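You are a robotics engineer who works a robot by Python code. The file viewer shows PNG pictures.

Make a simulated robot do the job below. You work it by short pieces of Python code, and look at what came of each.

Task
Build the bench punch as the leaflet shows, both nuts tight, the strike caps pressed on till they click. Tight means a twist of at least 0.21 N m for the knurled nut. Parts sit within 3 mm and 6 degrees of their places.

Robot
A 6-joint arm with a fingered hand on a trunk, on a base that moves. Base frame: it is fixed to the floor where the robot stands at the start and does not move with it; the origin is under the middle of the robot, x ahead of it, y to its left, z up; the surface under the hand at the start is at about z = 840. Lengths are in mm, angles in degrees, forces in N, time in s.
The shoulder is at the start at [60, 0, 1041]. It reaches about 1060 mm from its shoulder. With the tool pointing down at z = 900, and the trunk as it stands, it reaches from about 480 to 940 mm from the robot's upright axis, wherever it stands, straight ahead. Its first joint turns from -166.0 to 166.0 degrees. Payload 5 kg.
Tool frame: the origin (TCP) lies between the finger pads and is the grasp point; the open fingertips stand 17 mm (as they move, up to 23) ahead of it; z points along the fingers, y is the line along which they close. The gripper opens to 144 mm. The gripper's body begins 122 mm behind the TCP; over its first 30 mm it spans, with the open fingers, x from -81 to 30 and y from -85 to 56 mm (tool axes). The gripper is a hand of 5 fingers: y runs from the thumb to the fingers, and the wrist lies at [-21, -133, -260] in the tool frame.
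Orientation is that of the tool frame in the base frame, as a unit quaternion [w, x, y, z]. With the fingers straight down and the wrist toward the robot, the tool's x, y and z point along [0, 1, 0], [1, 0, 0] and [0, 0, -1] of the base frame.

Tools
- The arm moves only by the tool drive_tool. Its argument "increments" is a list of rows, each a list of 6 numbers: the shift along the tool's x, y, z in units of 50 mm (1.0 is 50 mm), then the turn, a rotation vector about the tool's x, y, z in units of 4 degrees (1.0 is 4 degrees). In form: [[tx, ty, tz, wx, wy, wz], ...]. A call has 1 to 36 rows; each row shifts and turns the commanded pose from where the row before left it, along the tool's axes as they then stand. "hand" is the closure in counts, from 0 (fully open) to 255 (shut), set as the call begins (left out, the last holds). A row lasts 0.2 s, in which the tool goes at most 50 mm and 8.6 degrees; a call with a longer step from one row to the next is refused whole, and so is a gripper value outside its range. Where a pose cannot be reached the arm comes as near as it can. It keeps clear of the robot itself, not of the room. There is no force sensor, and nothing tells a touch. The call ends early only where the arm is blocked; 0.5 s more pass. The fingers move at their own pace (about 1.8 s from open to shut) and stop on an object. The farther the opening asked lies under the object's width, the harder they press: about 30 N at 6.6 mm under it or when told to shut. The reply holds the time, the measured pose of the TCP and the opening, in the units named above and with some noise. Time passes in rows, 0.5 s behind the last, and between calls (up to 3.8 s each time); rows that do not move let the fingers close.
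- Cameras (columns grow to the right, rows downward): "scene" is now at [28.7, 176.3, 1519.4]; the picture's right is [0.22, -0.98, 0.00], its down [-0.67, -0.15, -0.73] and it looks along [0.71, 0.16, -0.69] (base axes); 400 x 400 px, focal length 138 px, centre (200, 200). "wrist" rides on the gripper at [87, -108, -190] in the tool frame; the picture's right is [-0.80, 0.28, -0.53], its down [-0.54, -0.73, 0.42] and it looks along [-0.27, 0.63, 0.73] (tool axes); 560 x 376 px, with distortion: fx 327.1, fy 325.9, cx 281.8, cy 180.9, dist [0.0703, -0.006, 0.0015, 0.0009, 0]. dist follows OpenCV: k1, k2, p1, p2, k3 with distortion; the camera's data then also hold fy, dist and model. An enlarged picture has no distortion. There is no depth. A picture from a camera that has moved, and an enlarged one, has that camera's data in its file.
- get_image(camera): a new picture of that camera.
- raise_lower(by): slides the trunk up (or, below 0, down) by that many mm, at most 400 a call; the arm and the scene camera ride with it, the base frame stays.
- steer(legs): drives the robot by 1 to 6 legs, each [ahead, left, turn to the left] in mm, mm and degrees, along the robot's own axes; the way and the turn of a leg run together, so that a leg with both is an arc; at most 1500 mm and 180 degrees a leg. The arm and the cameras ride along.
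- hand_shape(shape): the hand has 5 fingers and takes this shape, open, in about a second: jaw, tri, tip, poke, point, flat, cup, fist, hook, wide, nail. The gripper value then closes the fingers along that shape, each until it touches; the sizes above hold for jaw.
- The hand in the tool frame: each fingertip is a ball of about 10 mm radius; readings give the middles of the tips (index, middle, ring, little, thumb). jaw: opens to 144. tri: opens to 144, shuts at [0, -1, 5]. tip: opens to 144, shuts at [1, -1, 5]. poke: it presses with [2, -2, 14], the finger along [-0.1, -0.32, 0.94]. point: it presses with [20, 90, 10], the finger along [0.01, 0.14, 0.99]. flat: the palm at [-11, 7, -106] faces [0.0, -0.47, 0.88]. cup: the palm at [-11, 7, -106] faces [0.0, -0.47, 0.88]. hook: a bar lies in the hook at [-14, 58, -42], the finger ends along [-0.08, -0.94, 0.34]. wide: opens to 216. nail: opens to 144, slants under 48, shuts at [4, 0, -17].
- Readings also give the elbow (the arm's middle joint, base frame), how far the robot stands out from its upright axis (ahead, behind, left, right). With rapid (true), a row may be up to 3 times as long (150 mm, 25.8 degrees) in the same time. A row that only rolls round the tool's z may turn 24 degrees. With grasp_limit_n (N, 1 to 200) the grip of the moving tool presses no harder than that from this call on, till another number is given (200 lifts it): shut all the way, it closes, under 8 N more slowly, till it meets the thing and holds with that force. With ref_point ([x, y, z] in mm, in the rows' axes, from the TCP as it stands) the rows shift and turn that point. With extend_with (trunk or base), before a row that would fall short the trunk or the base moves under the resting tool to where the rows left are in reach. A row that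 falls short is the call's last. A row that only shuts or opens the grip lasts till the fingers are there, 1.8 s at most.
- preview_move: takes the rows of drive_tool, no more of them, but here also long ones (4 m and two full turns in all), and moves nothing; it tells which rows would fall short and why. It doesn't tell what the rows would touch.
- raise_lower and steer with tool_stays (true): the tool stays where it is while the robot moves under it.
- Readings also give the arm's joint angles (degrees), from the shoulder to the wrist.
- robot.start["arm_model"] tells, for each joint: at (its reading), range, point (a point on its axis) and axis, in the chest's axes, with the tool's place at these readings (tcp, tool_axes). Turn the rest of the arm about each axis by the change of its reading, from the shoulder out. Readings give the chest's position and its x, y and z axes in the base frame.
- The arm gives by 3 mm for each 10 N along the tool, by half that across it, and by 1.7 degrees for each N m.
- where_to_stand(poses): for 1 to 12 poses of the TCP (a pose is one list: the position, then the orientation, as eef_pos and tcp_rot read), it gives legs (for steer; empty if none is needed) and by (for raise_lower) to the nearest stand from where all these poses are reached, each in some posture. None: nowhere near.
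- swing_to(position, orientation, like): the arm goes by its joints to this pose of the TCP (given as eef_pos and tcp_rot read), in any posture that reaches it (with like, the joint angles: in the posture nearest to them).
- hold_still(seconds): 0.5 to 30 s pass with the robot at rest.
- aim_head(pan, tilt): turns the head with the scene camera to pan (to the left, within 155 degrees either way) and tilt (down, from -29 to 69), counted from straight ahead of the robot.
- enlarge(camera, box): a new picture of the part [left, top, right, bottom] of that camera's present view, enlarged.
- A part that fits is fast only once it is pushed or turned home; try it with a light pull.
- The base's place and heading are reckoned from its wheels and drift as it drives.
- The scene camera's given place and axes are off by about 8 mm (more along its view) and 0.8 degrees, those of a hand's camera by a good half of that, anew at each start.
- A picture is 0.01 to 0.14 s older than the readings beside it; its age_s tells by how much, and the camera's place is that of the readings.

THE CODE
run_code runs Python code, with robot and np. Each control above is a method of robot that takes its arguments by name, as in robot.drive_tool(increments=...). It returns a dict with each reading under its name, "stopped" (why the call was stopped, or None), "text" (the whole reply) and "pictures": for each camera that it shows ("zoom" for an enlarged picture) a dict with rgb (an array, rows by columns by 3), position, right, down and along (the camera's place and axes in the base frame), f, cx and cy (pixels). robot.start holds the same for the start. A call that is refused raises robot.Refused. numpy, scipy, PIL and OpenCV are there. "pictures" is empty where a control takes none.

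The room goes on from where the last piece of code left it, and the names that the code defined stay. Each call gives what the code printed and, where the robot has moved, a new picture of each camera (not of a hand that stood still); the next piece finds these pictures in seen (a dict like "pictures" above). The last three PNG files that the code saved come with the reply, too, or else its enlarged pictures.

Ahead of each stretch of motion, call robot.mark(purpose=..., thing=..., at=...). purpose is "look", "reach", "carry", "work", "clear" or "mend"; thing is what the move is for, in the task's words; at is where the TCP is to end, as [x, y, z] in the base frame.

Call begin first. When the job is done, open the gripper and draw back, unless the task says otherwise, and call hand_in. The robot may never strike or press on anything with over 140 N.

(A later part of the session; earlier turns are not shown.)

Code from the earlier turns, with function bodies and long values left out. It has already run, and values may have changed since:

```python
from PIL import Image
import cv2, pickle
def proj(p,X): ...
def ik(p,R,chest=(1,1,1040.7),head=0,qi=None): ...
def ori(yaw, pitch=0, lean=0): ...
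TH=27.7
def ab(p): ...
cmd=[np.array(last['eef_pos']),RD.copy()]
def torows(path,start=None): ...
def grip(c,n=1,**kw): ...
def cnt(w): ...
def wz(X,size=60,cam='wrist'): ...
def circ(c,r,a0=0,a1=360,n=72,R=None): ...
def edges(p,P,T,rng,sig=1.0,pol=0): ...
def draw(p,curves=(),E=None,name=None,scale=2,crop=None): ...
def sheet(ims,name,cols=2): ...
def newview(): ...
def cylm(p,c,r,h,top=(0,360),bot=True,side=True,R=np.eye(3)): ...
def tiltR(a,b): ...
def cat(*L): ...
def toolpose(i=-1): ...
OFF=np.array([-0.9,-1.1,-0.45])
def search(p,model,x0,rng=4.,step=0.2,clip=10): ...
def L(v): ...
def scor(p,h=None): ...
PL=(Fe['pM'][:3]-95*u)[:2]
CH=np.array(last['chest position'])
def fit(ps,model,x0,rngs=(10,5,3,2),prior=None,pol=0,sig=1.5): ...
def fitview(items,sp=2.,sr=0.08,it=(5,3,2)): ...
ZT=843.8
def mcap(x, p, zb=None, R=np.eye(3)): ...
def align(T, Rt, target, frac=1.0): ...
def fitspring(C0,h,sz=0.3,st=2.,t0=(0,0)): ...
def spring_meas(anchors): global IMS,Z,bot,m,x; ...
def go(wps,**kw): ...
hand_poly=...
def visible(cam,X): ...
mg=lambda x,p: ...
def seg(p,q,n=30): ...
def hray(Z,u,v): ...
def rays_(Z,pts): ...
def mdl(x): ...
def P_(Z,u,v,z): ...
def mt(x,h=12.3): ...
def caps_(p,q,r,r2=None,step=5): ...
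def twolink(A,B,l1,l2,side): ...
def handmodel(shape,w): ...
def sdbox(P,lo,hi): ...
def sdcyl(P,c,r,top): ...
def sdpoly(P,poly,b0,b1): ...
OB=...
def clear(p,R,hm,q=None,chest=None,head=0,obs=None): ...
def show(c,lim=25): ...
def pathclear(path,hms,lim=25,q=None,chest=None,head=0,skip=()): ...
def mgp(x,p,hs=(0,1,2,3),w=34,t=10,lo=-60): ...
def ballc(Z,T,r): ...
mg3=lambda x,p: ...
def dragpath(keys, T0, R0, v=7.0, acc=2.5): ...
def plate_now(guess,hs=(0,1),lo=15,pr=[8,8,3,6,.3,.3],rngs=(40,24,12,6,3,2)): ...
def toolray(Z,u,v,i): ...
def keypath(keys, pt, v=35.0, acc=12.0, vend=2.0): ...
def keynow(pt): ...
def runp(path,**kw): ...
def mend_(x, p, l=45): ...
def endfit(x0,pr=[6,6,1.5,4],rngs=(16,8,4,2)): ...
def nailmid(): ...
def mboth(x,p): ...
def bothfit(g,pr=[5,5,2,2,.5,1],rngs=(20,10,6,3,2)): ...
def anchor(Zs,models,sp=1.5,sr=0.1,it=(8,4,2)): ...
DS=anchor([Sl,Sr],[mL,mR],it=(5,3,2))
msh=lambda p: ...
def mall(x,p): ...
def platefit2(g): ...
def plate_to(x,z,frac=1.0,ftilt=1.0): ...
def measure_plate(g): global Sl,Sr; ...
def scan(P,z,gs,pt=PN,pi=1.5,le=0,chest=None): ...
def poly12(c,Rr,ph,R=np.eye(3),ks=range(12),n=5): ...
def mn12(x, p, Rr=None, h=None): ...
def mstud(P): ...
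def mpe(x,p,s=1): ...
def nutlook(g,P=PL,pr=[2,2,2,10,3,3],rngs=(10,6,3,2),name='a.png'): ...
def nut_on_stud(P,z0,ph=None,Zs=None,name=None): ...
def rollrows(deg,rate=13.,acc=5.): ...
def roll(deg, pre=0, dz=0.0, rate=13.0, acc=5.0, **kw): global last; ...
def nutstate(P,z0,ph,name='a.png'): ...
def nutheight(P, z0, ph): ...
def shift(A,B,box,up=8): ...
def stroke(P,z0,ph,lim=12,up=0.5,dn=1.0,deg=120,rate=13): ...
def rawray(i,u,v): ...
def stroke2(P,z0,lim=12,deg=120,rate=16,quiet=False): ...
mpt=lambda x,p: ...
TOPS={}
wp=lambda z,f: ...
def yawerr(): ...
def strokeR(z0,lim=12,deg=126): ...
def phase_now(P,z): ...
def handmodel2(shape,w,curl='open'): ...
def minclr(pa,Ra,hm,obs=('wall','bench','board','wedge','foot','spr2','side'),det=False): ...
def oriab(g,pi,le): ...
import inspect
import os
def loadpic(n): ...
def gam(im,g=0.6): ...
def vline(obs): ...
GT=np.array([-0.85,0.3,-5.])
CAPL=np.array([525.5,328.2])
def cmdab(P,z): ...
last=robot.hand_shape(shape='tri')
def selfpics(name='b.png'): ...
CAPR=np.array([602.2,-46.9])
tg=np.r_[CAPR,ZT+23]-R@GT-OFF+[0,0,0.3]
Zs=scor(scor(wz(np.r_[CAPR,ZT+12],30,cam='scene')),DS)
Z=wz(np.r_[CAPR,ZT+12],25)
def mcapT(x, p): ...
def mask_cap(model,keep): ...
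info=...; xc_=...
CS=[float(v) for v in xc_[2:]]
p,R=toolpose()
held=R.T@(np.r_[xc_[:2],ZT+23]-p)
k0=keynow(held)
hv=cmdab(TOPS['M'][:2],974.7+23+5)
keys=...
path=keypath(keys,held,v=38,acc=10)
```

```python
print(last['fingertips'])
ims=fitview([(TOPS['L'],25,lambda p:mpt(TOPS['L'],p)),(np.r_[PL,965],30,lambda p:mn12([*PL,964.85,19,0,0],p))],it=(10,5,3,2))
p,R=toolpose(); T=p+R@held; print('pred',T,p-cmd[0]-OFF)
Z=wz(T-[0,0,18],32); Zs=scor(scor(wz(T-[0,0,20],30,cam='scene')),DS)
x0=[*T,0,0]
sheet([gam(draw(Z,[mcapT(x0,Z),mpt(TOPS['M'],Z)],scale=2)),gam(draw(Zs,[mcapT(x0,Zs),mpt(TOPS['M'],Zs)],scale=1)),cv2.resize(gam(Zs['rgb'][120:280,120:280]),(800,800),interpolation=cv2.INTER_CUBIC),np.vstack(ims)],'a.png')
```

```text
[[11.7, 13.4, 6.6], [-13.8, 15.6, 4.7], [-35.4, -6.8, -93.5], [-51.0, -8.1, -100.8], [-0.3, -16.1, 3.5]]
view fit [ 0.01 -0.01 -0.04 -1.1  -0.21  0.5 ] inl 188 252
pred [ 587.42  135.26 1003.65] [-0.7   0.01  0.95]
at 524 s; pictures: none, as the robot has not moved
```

View /workdir/runs/start0/a.png

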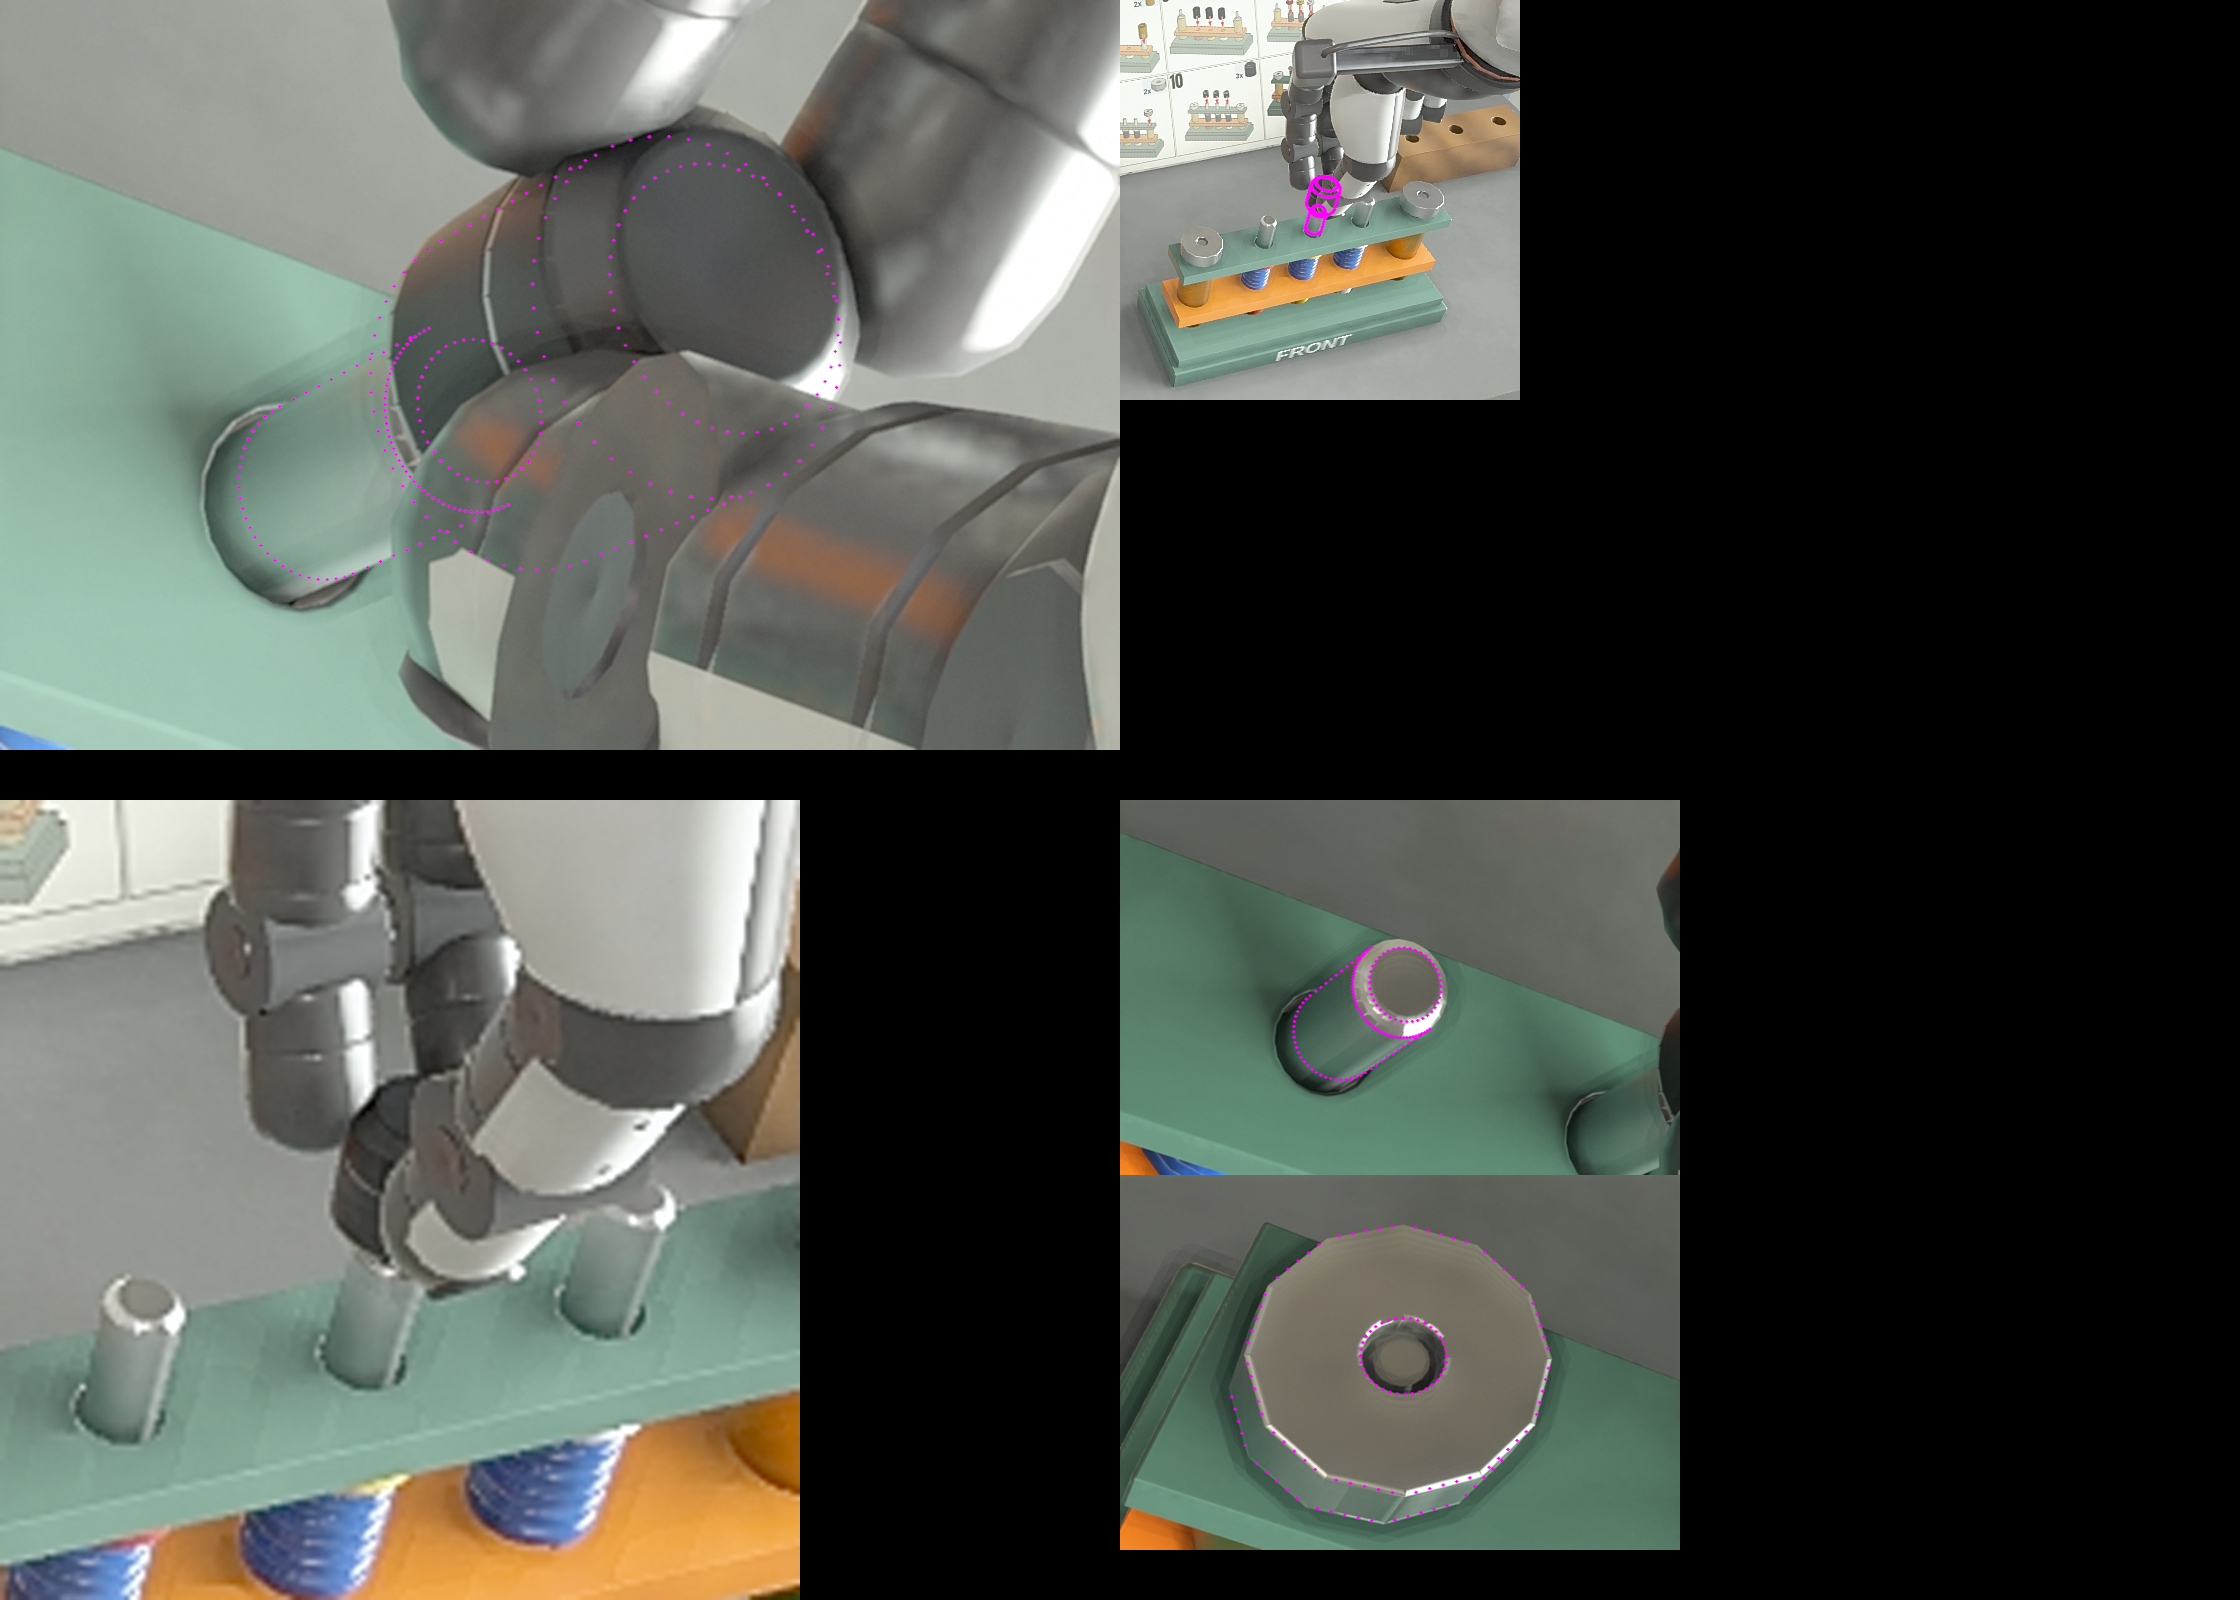

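```python
def toolpx(Z,P):
    # pixel in the full (undistorted) wrist picture
    X=(np.atleast_2d(P)-Z['position']); w=X@Z['along']; return np.c_[(X@Z['right'])/w,(X@Z['down'])/w]
def capparts(x,p,ring=True):
    Rt=tiltR(x[3],x[4]); T=np.array(x[:3]); d=Rt.T@(p['position']-T); az=np.degrees(np.arctan2(d[1],d[0]))
    Ls=[cylm(p,T-Rt[:,2]*CS[1],CS[0],23-CS[1],R=Rt),circ(T,CS[2],az,az+360,n=48,R=Rt)]
    return cat(*Ls)
def polymask(Z,P,polys,scale=2):
    uv=proj(Z,P)*scale; keep=np.ones(len(uv),bool)
    for pl_ in polys:
        pl_=np.array(pl_,np.float32)
        keep&=np.array([cv2.pointPolygonTest(pl_,(float(u),float(v)),True)<-14 for u,v in uv])
    return keep
THP=[(420,460),(470,398),(540,365),(680,350),(860,410),(1120,430),(1120,750),(390,750),(392,520)]
IXP=[(390,0),(405,90),(470,160),(530,178),(620,148),(690,108),(740,0)]
x0=np.r_[T+R@np.array([-0.3,2.0,0]),0,0]
keep=polymask(Z,capparts(x0,Z)[0],[THP,IXP])
m=lambda x,p:tuple(v[keep] for v in capparts(x,p))
xs=search(Z,m,x0,2.5,0.1)
x,info=fit(Z,m,xs,(8,5,3,2),prior=[9,9,.5,6,6]); print(x,info['inl'],info['n'],info['med'])
bot=x[:3]-23*tiltR(x[3],x[4])[:,2]; print('bot',bot,R.T@(x[:3]-p))
mm_=lambda x,p:cat(circ(np.array(x[:3])-[0,0,1.5],6,n=40),cylm(p,np.array(x[:3])-[0,0,1.5],6,20))
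sheet([gam(draw(Z,[m(x,Z)],scale=2)),gam(draw(Zs,[capparts(x,Zs)],scale=5))[600:1400,600:1400]],'c.png')
```

```text
[ 589.85  136.27 1003.49   -2.51   -0.5 ] 49 76 0.6016103682218721
bot [590.05 135.26 980.51] [-0.66  2.66 -4.54]
at 524 s; pictures: none, as the robot has not moved
```

View /workdir/runs/start0/c.png

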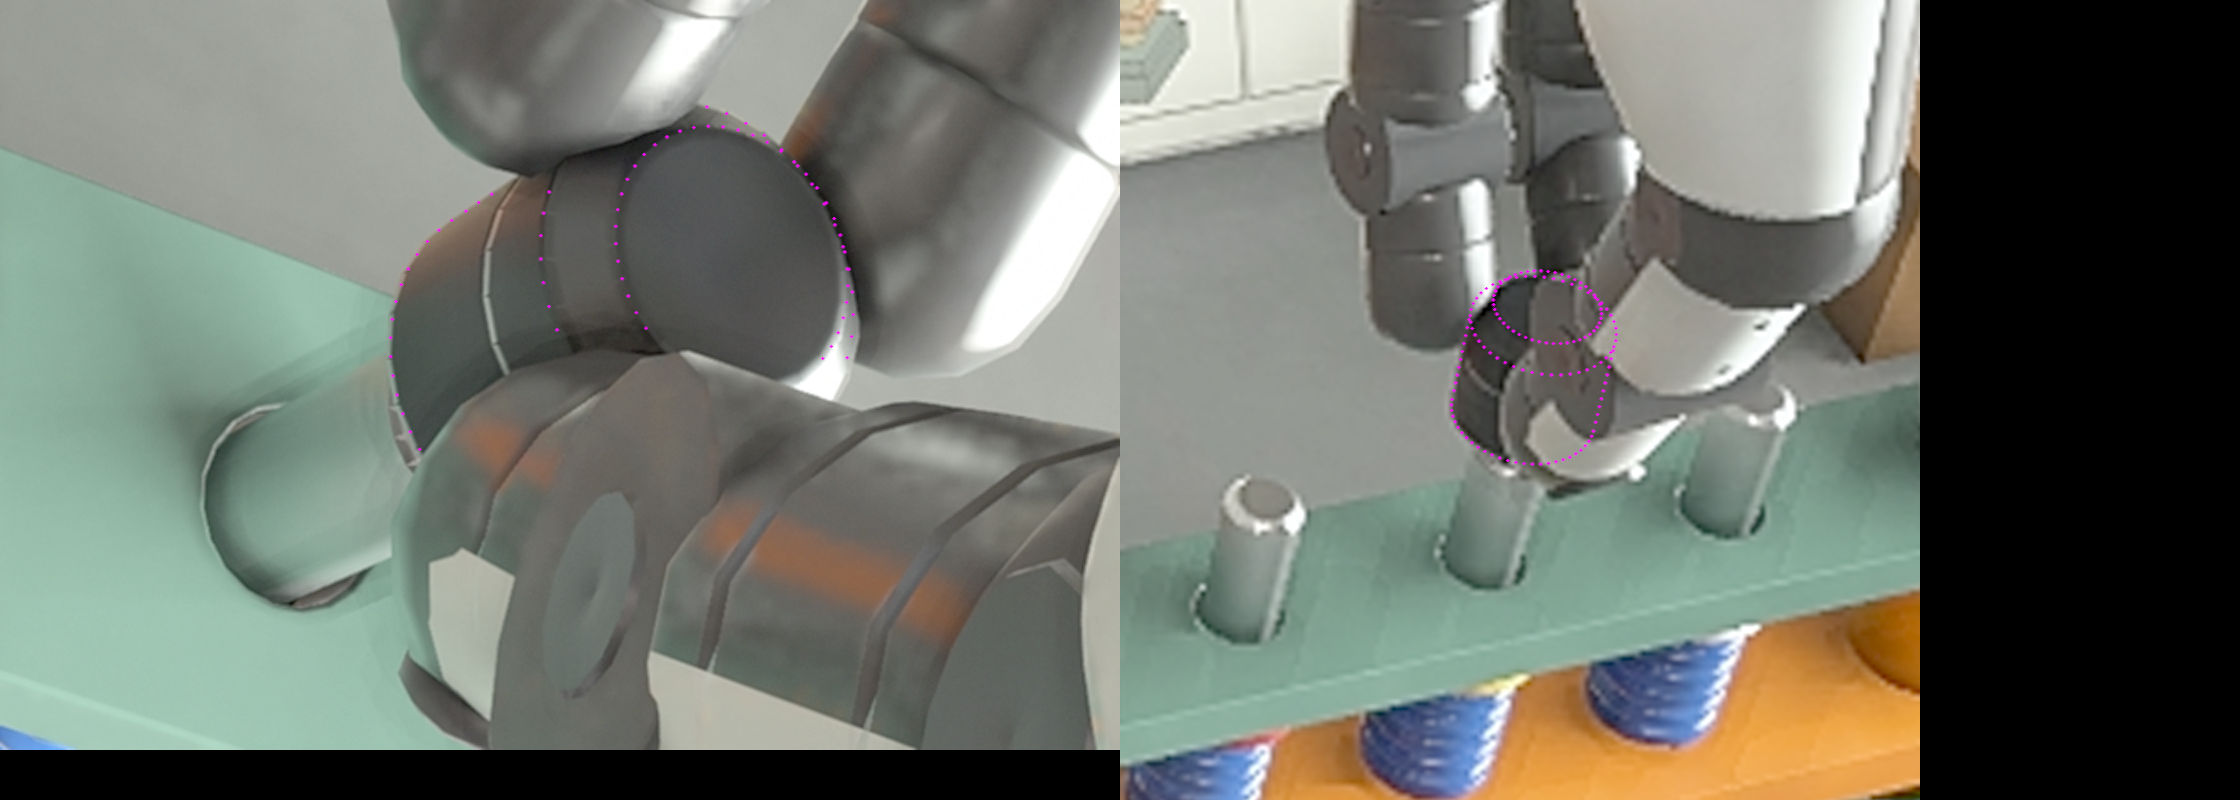

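```python
Rt=tiltR(x[3],x[4]); held=R.T@(x[:3]-p); Rh=R.T@Rt
t1,Rp=align(bot,Rt,np.r_[TOPS['M'][:2],bot[2]],0.7); print(t1-cmd[0])
dz=bot[2]-964.5
robot.mark(purpose='carry',thing='strike cap',at=L(t1-[0,0,dz]))
go([(t1-[0,0,1.5],Rp,4,0),(t1-[0,0,dz],Rp,3)])
newview(); print(last['fingertips'])
def capview(key,anch,it=(10,5,3,2),name='a.png',fitit=True):
    global Z,Zs,x,bot,p,R
    ims=fitview(anch,it=it)
    p,R=toolpose(); T=p+R@held; print('pred',T,'tool-cmd',p-cmd[0]-OFF)
    Z=wz(T-[0,0,18],32); Zs=scor(scor(wz(np.r_[TOPS[key][:2],950],30,cam='scene')),DS)
    e=(R@Rh)[:,2]; x0=np.r_[T,np.degrees(-e[1]),np.degrees(e[0])]
    m=lambda x,p:tuple(v[keep] for v in capparts(x,p))
    x,info=fit(Z,m,search(Z,m,x0,1.5,0.1),(8,5,3,2),prior=[9,9,1.,4,4]); bot=x[:3]-23*tiltR(x[3],x[4])[:,2]
    print('cap',x,info['inl'],info['n'],'bot',bot,'in tool',R.T@(x[:3]-p))
    sheet([gam(draw(Z,[m(x,Z)],scale=2)),cv2.resize(gam(Zs['rgb'][90:310,90:310]),(750,750),interpolation=cv2.INTER_CUBIC)],name)
ANL=[(TOPS['L'],25,lambda p:mpt(TOPS['L'],p)),(np.r_[PL,965],30,lambda p:mn12([*PL,964.85,19,0,0],p))]
capview('M',ANL)
```

```text
[-1.81 -0.57  0.03]
t 525.8 pos [586.9 136.7 983.9] meas-cmd [-0.03  0.09  1.44] rot [ 0.   -0.08  0.28] w 12.1 stop None
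view 138 cam in tool [  86.64 -109.84 -187.86] drot [-0.05 -0.03 -0.28]
[[13.5, 13.6, 6.2], [-13.8, 15.6, 4.7], [-35.4, -6.8, -93.5], [-51.0, -8.1, -100.8], [-0.3, -16.1, 3.5]]
view fit [ 0.02 -0.   -0.04 -1.37  0.11  0.9 ] inl 164 237
pred [587.43 135.7  987.85] tool-cmd [-1.35  0.14  1.3 ]
cap [587.91 135.44 987.02  -1.03  -0.38] 48 76 bot [588.06 135.03 964.02] in tool [-1.07  3.03 -3.72]
at 526 s; pictures: scene, wrist
```

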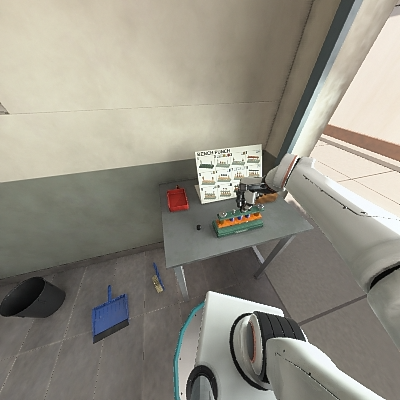

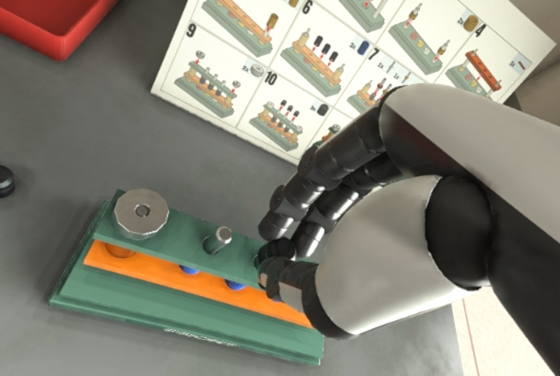

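View /workdir/runs/start0/a.png

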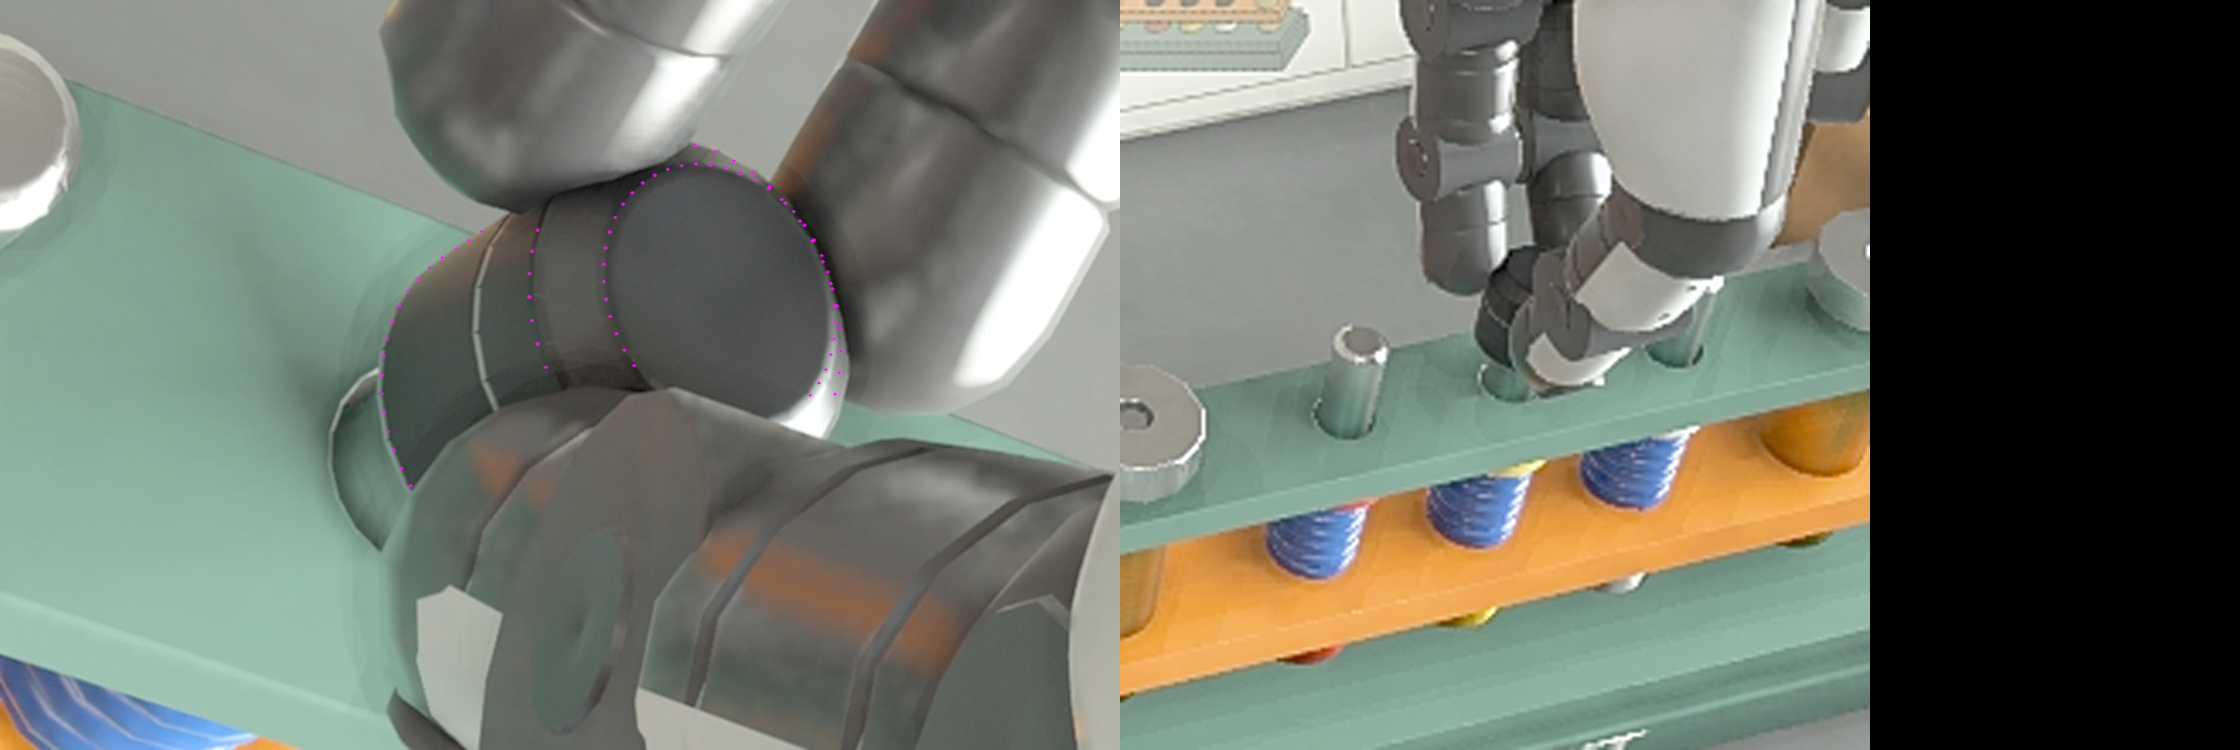

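```python
robot.mark(purpose='work',thing='strike cap',at=L(cmd[0]-[0,0,12]))
go([(cmd[0]-[0,0,7],None,2.5)])
newview(); print(last['fingertips'])
capview('M',ANL)
```

```text
t 526.8 pos [587.  135.  981.6] meas-cmd [ 0.07 -1.61  6.14] rot [-0.11 -0.42  0.02] w 11.7 stop None
view 139 cam in tool [  88.08 -109.13 -189.38] drot [-0.02 -0.04  0.01]
[[12.6, 14.8, 5.6], [-13.7, 15.5, 3.6], [-34.9, -5.2, -93.8], [-54.4, -7.8, -102.0], [0.4, -16.6, 4.1]]
view fit [ 0.03 -0.01 -0.06 -0.54  0.13  3.05] inl 149 235
pred [588.46 135.56 985.85] tool-cmd [-0.29 -0.    6.28]
cap [588.11 135.54 985.4   -0.56  -1.06] 44 76 bot [588.53 135.32 962.4 ] in tool [-0.58  2.31 -4.1 ]
at 527 s; pictures: scene, wrist
```

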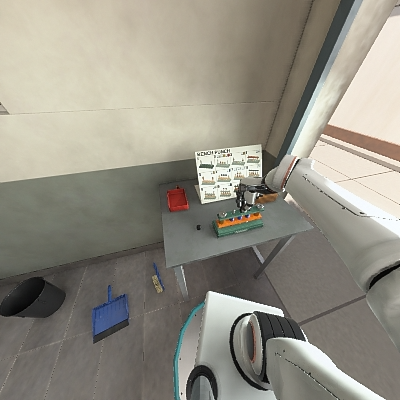

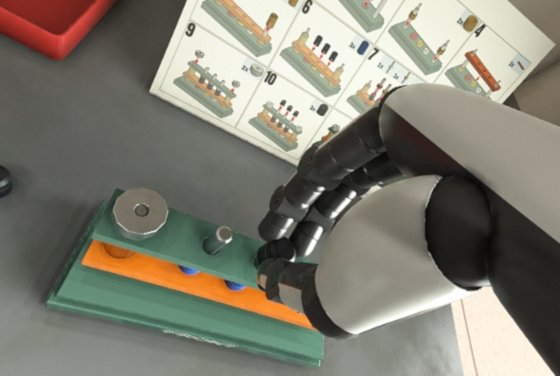

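View /workdir/runs/start0/a.png

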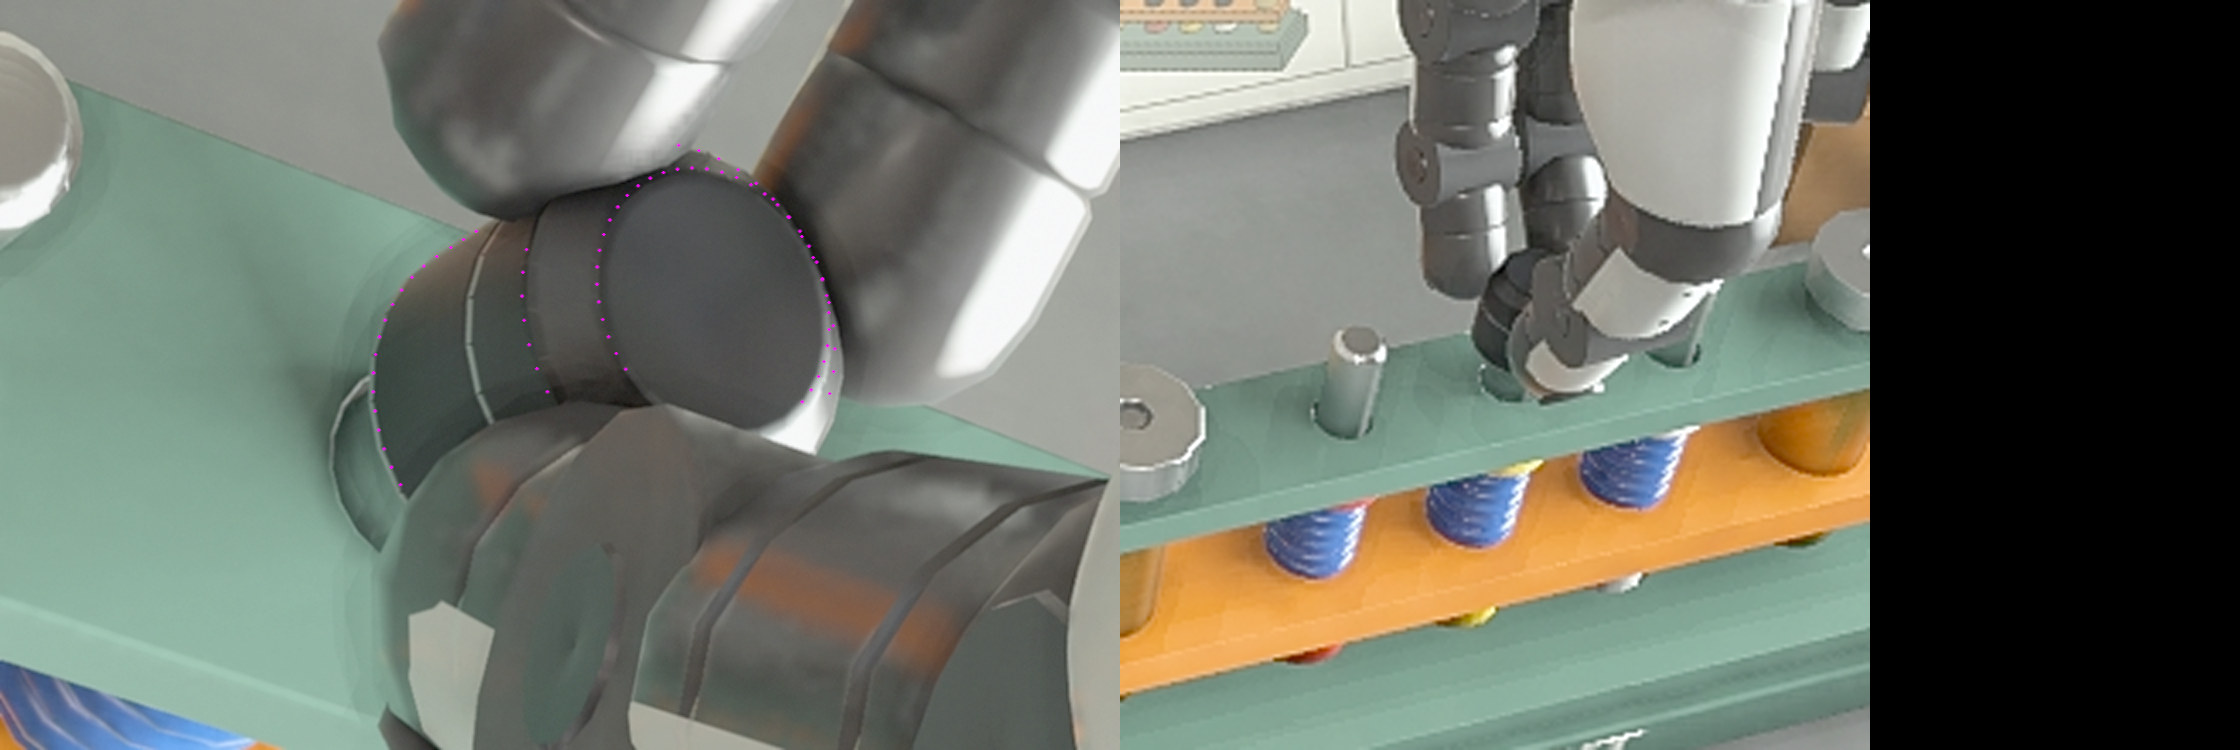

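```python
Zbefore=Z
go([(cmd[0]-[0,0,6],None,2.5)])
newview(); print(last['fingertips'])
capview('M',ANL)
```

```text
t 527.8 pos [587.4 134.9 981.1] meas-cmd [ 0.47 -1.71 11.64] rot [-0.1  -0.99 -0.06] w 12.5 stop None
view 140 cam in tool [  87.01 -108.79 -190.41] drot [0.02 0.1  0.1 ]
[[12.6, 14.8, 5.6], [-13.7, 15.5, 3.6], [-34.9, -5.2, -93.8], [-54.4, -7.8, -102.0], [-0.4, -16.2, 3.0]]
view fit [-0.   -0.01  0.01 -0.1   0.11  1.66] inl 59 116
pred [589.17 135.34 981.44] tool-cmd [ 0.45 -0.23  7.86]
cap [589.11 135.16 981.07  -0.08  -1.16] 52 76 bot [589.58 135.12 958.07] in tool [-0.82  2.55 -4.18]
at 528 s; pictures: scene, wrist
```

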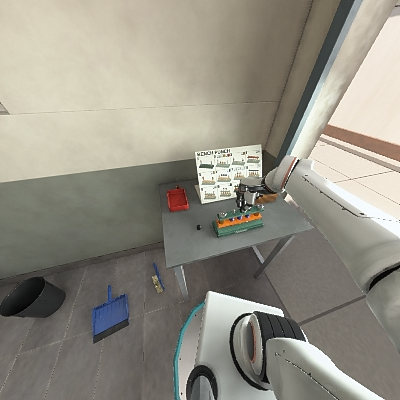

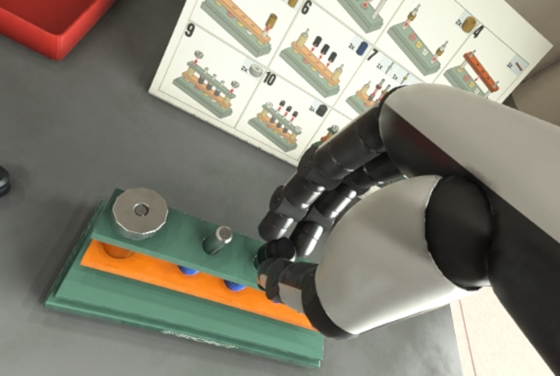

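View /workdir/runs/start0/a.png

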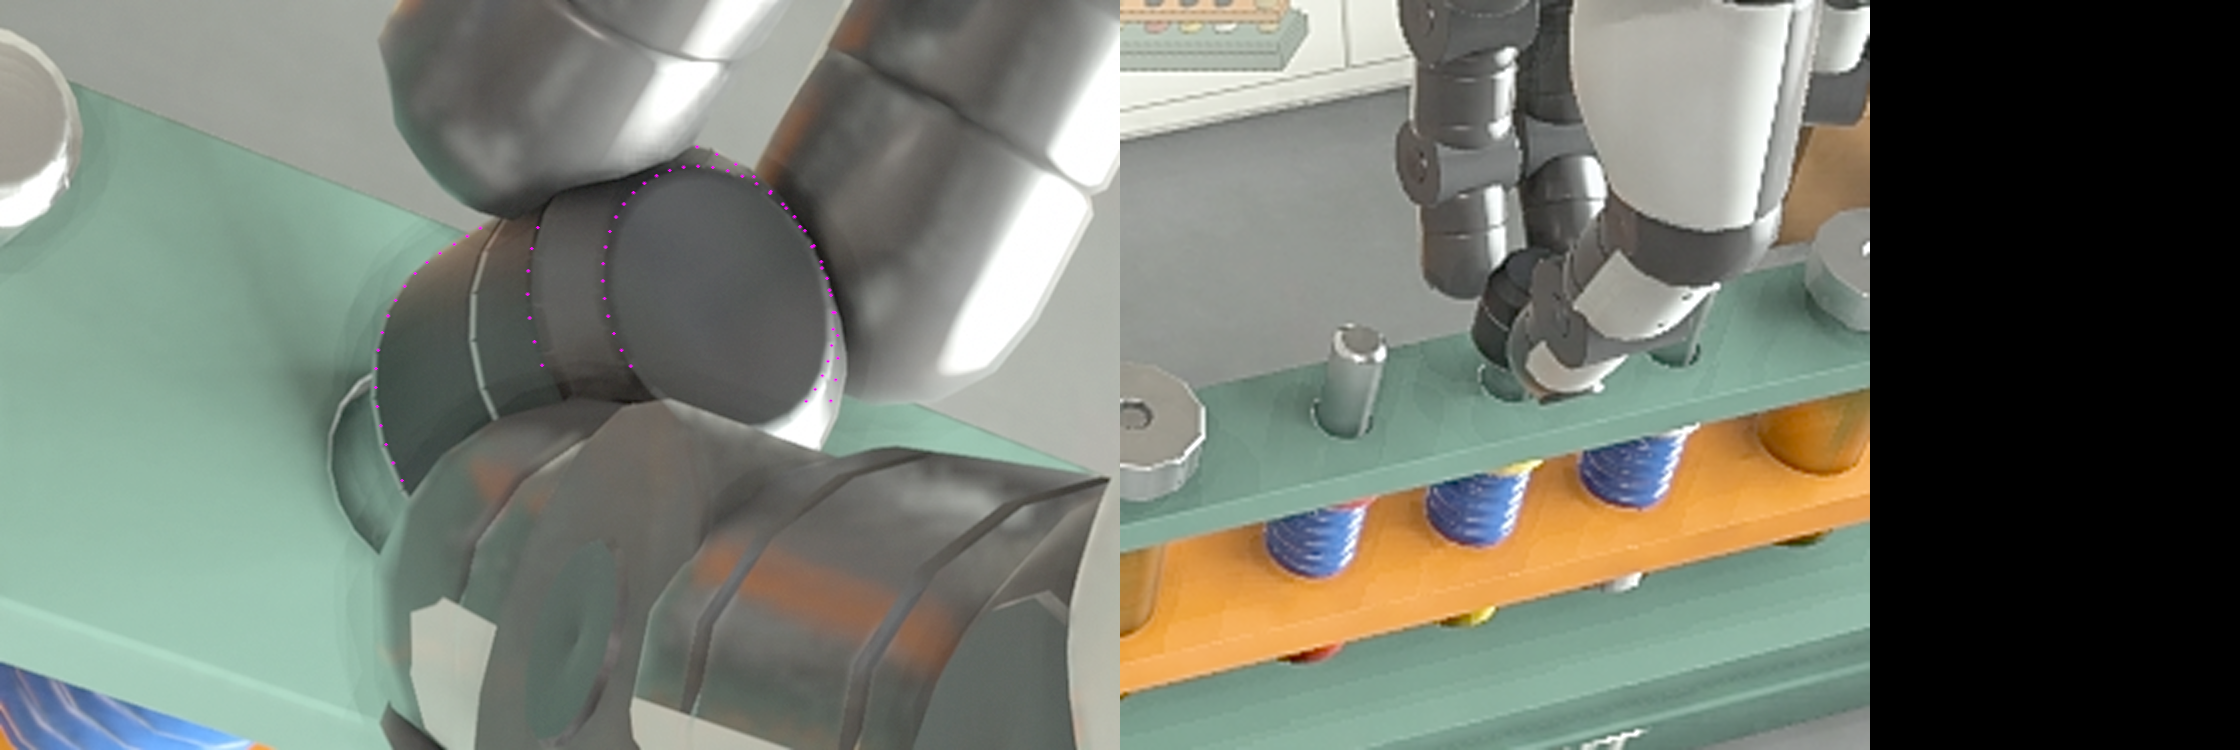

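```python
Zs_seat=Zs
robot.mark(purpose='work',thing='strike cap',at=L(cmd[0]+[0,0,16]))
go([(cmd[0]+[0,0,11.],None,5)])
go([(cmd[0]+[0,0,4.5],None,2)],hand=255,grasp_limit_n=5)
newview(); print(last['fingertips'])
capview('M',ANL)
sheet([cv2.resize(gam(Z_['rgb'][130:250,140:260]),(750,750),interpolation=cv2.INTER_CUBIC) for Z_ in (Zs_seat,Zs)],'b.png')
```

```text
t 528.9 pos [586.1 136.8 981.9] meas-cmd [-0.83  0.19  1.44] rot [-0.07 -0.17  0.12] w 12.0 stop None
t 529.9 pos [586.4 136.  984.3] meas-cmd [-0.53 -0.61 -0.66] rot [-0.07 -0.17  0.12] w 12.0 stop None
view 141 cam in tool [  86.27 -108.1  -190.32] drot [ 0.04  0.19 -0.09]
[[12.4, 14.8, 5.8], [-13.8, 15.9, 5.2], [-35.0, -6.3, -93.1], [-52.9, -7.6, -100.6], [-0.1, -17.6, 4.1]]
view fit [ 0.02 -0.   -0.05 -1.08 -0.11 -0.54] inl 169 238
pred [587.83 135.37 988.42] tool-cmd [-0.96 -0.18 -0.62]
cap [586.7  135.32 987.56  -0.12  -0.83] 45 76 bot [587.04 135.27 964.57] in tool [-0.39  1.57 -3.68]
at 530 s; pictures: scene, wrist, b.png
```

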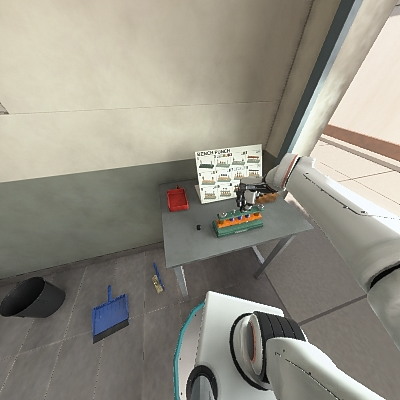

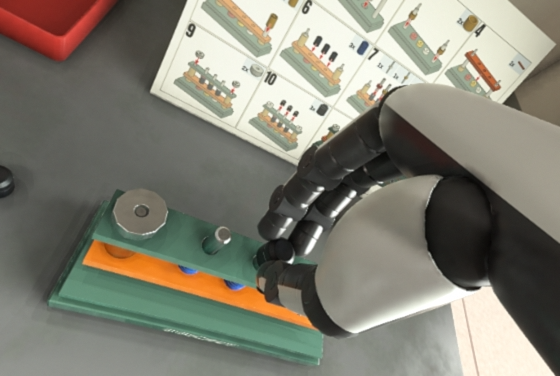

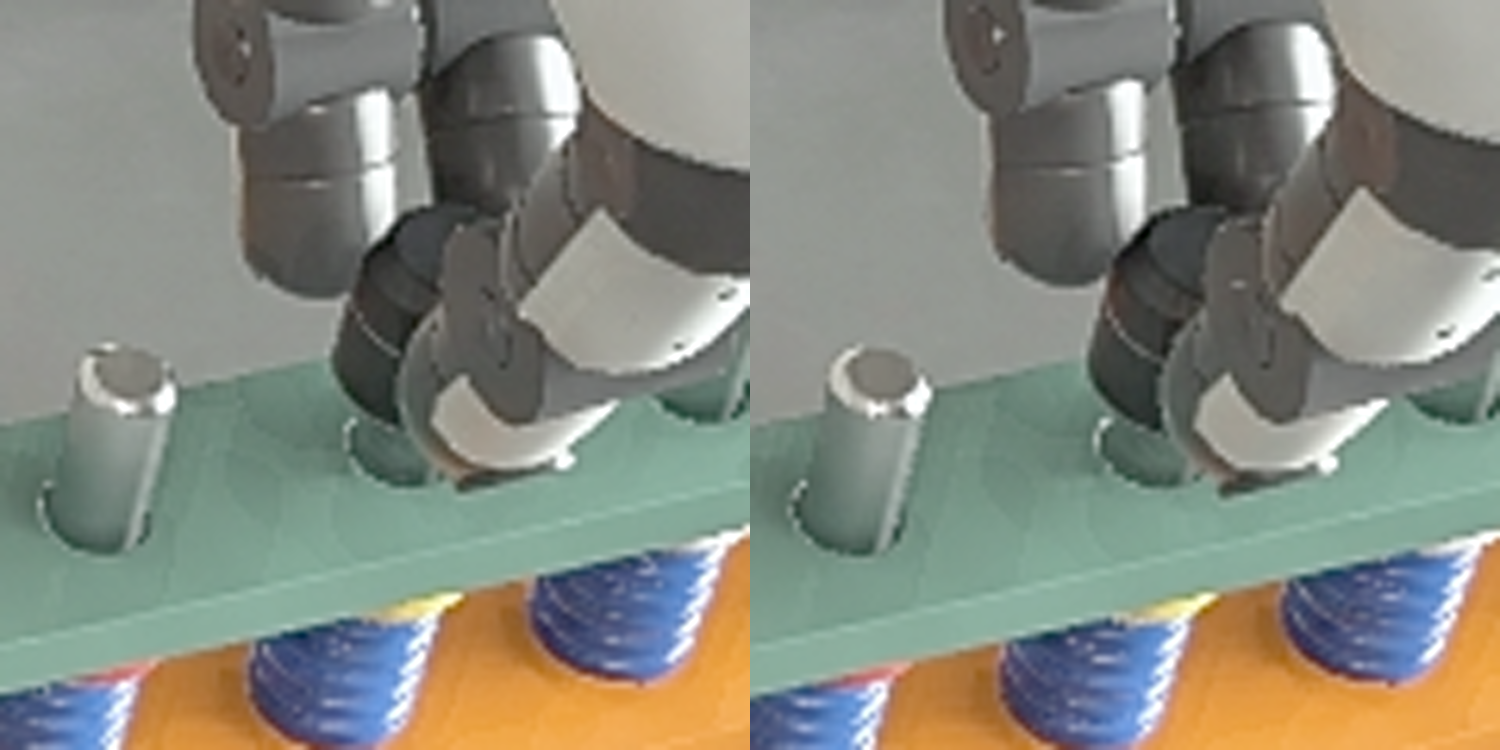

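View /workdir/runs/start0/a.png

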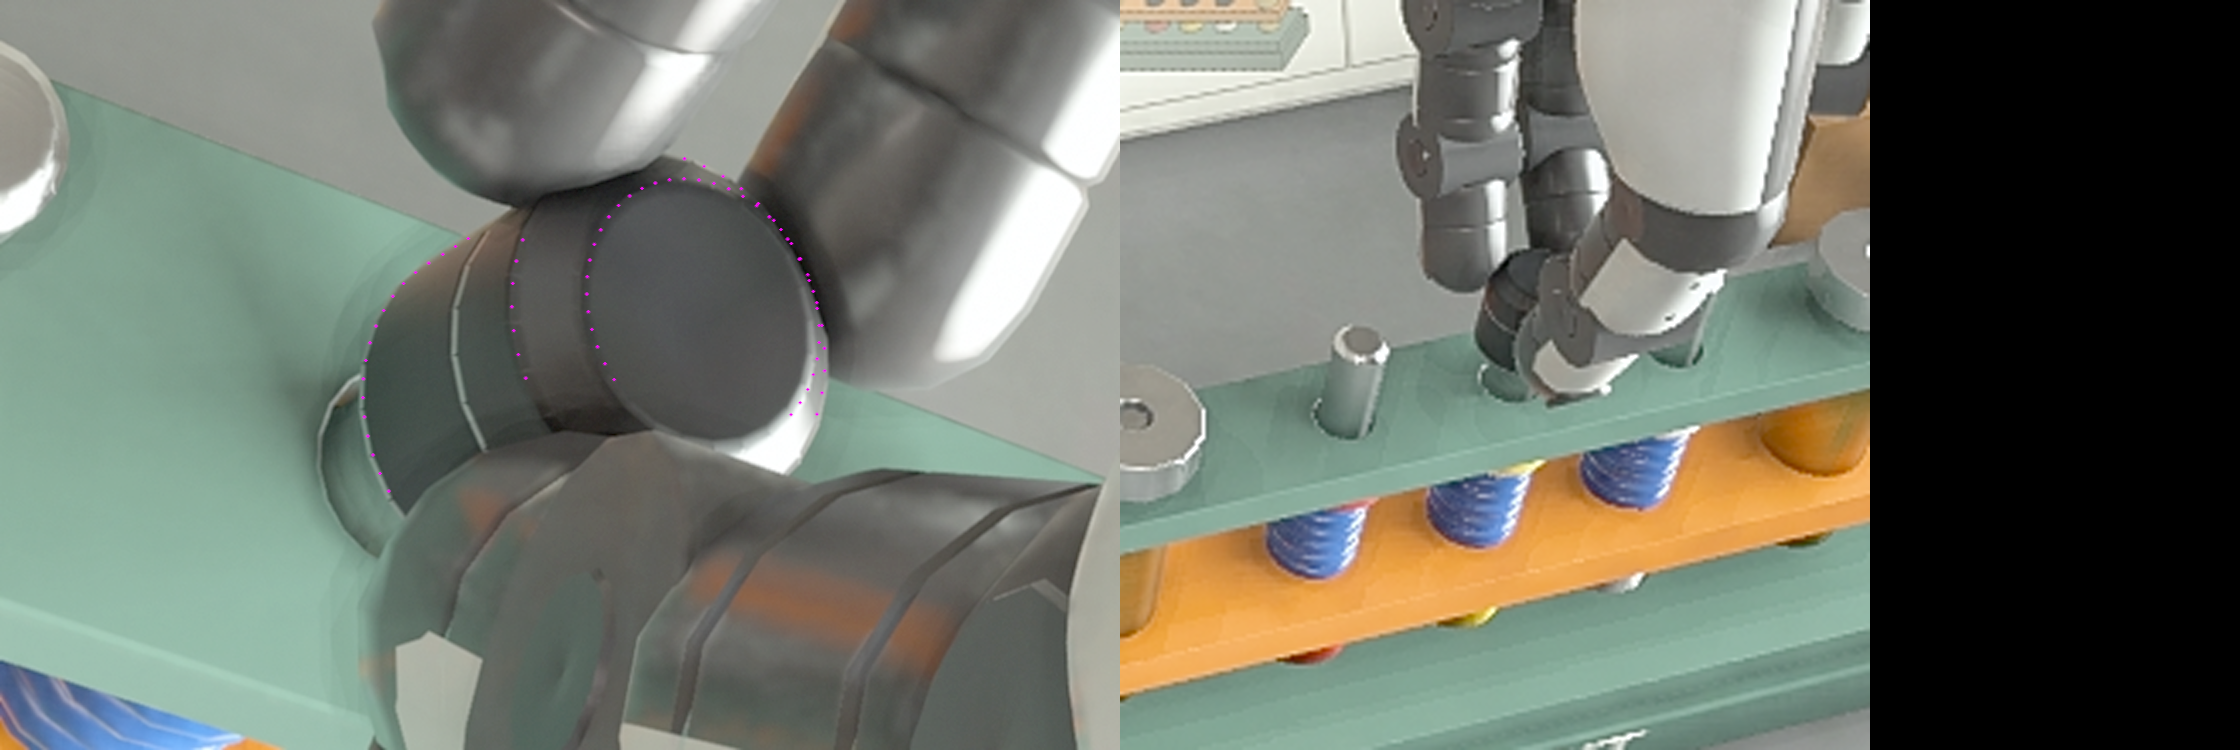

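```python
def handtri(w):
    S,N=handmodel2('tip',w); S=S.copy()
    keep=~((N=='curl')&(S[:,0]>-25)); S1=S[np.isin(N,['itip','index'])].copy(); S2=S1.copy()
    fr=np.clip((S1[:,2]+104)/109,0,1)
    S[np.isin(N,['itip','index']),0]=15*(1-fr)+12*fr; S2[:,0]=-10*(1-fr)-13.5*fr
    return np.r_[S[keep],S2],np.r_[N[keep],N[np.isin(N,['itip','index'])]]
OB.pop('capR'); OB['capM']=lambda P:sdcyl(P,ab(TOPS['M'][:2]),11,986)
for g in (-50,-40,-30,-20,-10,0,10,20,30,40):
    R=ori(TH+g); p=np.r_[CAPL,ZT+23]-R@GT
    out=[]
    for dz in (0,30,60,90):
        c=clear(p+[0,0,dz],R,handtri(38)); out.append(min((v[0],k,v[1]) for k,v in c.items() if k not in('bench','capL')))
    p2=np.r_[TOPS['L'][:2],985.5]-R@GT; c=clear(p2,R,handtri(34))
    print(g,out,'| at L',c['capM'],c['nutL'],ik(p,R,CH)[0].round())
```

```text
-50 [(4.4, 'asm', 'curl'), (6.1, 'asm', 'curl'), (19.3, 'nutL', 'curl'), (44.8, 'nutL', 'curl')] | at L (-5.9, 'index') (13.4, 'ttip') [-53.  -4. 126. -62.  66.  82.]
-40 [(1.6, 'asm', 'curl'), (3.6, 'asm', 'curl'), (20.9, 'nutL', 'curl'), (45.7, 'nutL', 'curl')] | at L (-1.0, 'itip') (17.5, 'ttip') [-51.  -7. 129. -61.  57.  76.]
-30 [(5.5, 'asm', 'curl'), (8.4, 'asm', 'curl'), (25.7, 'nutL', 'curl'), (48.9, 'nutL', 'curl')] | at L (4.0, 'itip') (22.0, 'ttip') [-48. -10. 132. -57.  49.  68.]
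-20 [(10.8, 'asm', 'curl'), (12.3, 'asm', 'curl'), (27.9, 'nutL', 'curl'), (50.5, 'nutL', 'curl')] | at L (9.2, 'itip') (26.5, 'ttip') [-45. -12. 134. -51.  40.  57.]
-10 [(12.3, 'asm', 'curl'), (13.8, 'asm', 'curl'), (28.4, 'nutL', 'curl'), (50.9, 'nutL', 'curl')] | at L (14.4, 'itip') (29.6, 'itip') [-41. -14. 135. -40.  32.  40.]
0 [(13.4, 'asm', 'curl'), (14.9, 'asm', 'curl'), (31.6, 'nutL', 'curl'), (53.0, 'nutL', 'curl')] | at L (19.5, 'itip') (24.7, 'itip') [-37. -14. 136. -22.  26.  15.]
10 [(15.5, 'asm', 'curl'), (20.9, 'asm', 'curl'), (37.5, 'nutL', 'curl'), (57.2, 'nutL', 'curl')] | at L (24.4, 'itip') (19.8, 'itip') [-33. -14. 135.   1.  25. -17.]
20 [(21.0, 'asm', 'curl'), (29.6, 'asm', 'curl'), (44.3, 'asm', 'curl'), (56.8, 'asm', 'thumb')] | at L (21.2, 'ttip') (15.0, 'itip') [-29. -12. 134.  19.  29. -47.]
30 [(29.6, 'asm', 'curl'), (38.0, 'asm', 'curl'), (45.4, 'asm', 'thumb'), (50.3, 'asm', 'thumb')] | at L (16.3, 'thumb') (10.7, 'itip') [-26. -10. 132.  29.  36. -69.]
40 [(25.9, 'asm', 'thumb'), (32.7, 'asm', 'thumb'), (38.6, 'asm', 'thumb'), (44.3, 'nutL', 'thumb')] | at L (10.5, 'thumb') (7.1, 'itip') [-23.  -7. 129.  32.  44. -86.]
at 530 s; pictures: none, as the robot has not moved
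```

```python
k0=keynow(GT); tg=cmdab(CAPL,ZT+23+0.0)
keys=[k0,k0+[0,0,14,0,0,0],[k0[0]+3,k0[1]+25,1026,-8,0,0],[605,-15,1020,2,0,0],[tg[0],tg[1]+2,950,10,0,0],[tg[0],tg[1],tg[2]+25,10,0,0],[tg[0],tg[1],tg[2],10,0,0]]
path=keypath(keys,GT,v=38,acc=9)
pathclear(path,[handtri(38)])
print([round(min(v[0] for k,v in clear(p_+OFF,R_,handtri(38)).items() if k in('asm','capM','nutL')),1) for p_,R_ in path])
print(robot.preview_move(increments=torows(path))['text'])
```

```text
rows 13 ik err 0.0 q end [-33. -14. 135.   1.  25. -17.] {'bench': (3.7, 'itip', 12), 'asm': (15.5, 'curl', 12), 'capL': (8.8, 'ttip', 11), 'capM': (10.0, 'itip', 0)}
[10.0, 14.0, 24.6, 37.3, 39.5, 40.7, 50.6, 63.5, 50.4, 28.7, 19.4, 15.8, 15.5]
every row is in reach
fingertips at the last pose, as now bent (base frame): [[530.0, 348.0, 857.0], [546.0, 328.0, 858.0], [542.0, 297.0, 956.0], [551.0, 282.0, 963.0], [512.0, 318.0, 859.0]]
at 530 s; pictures: scene, wrist
```

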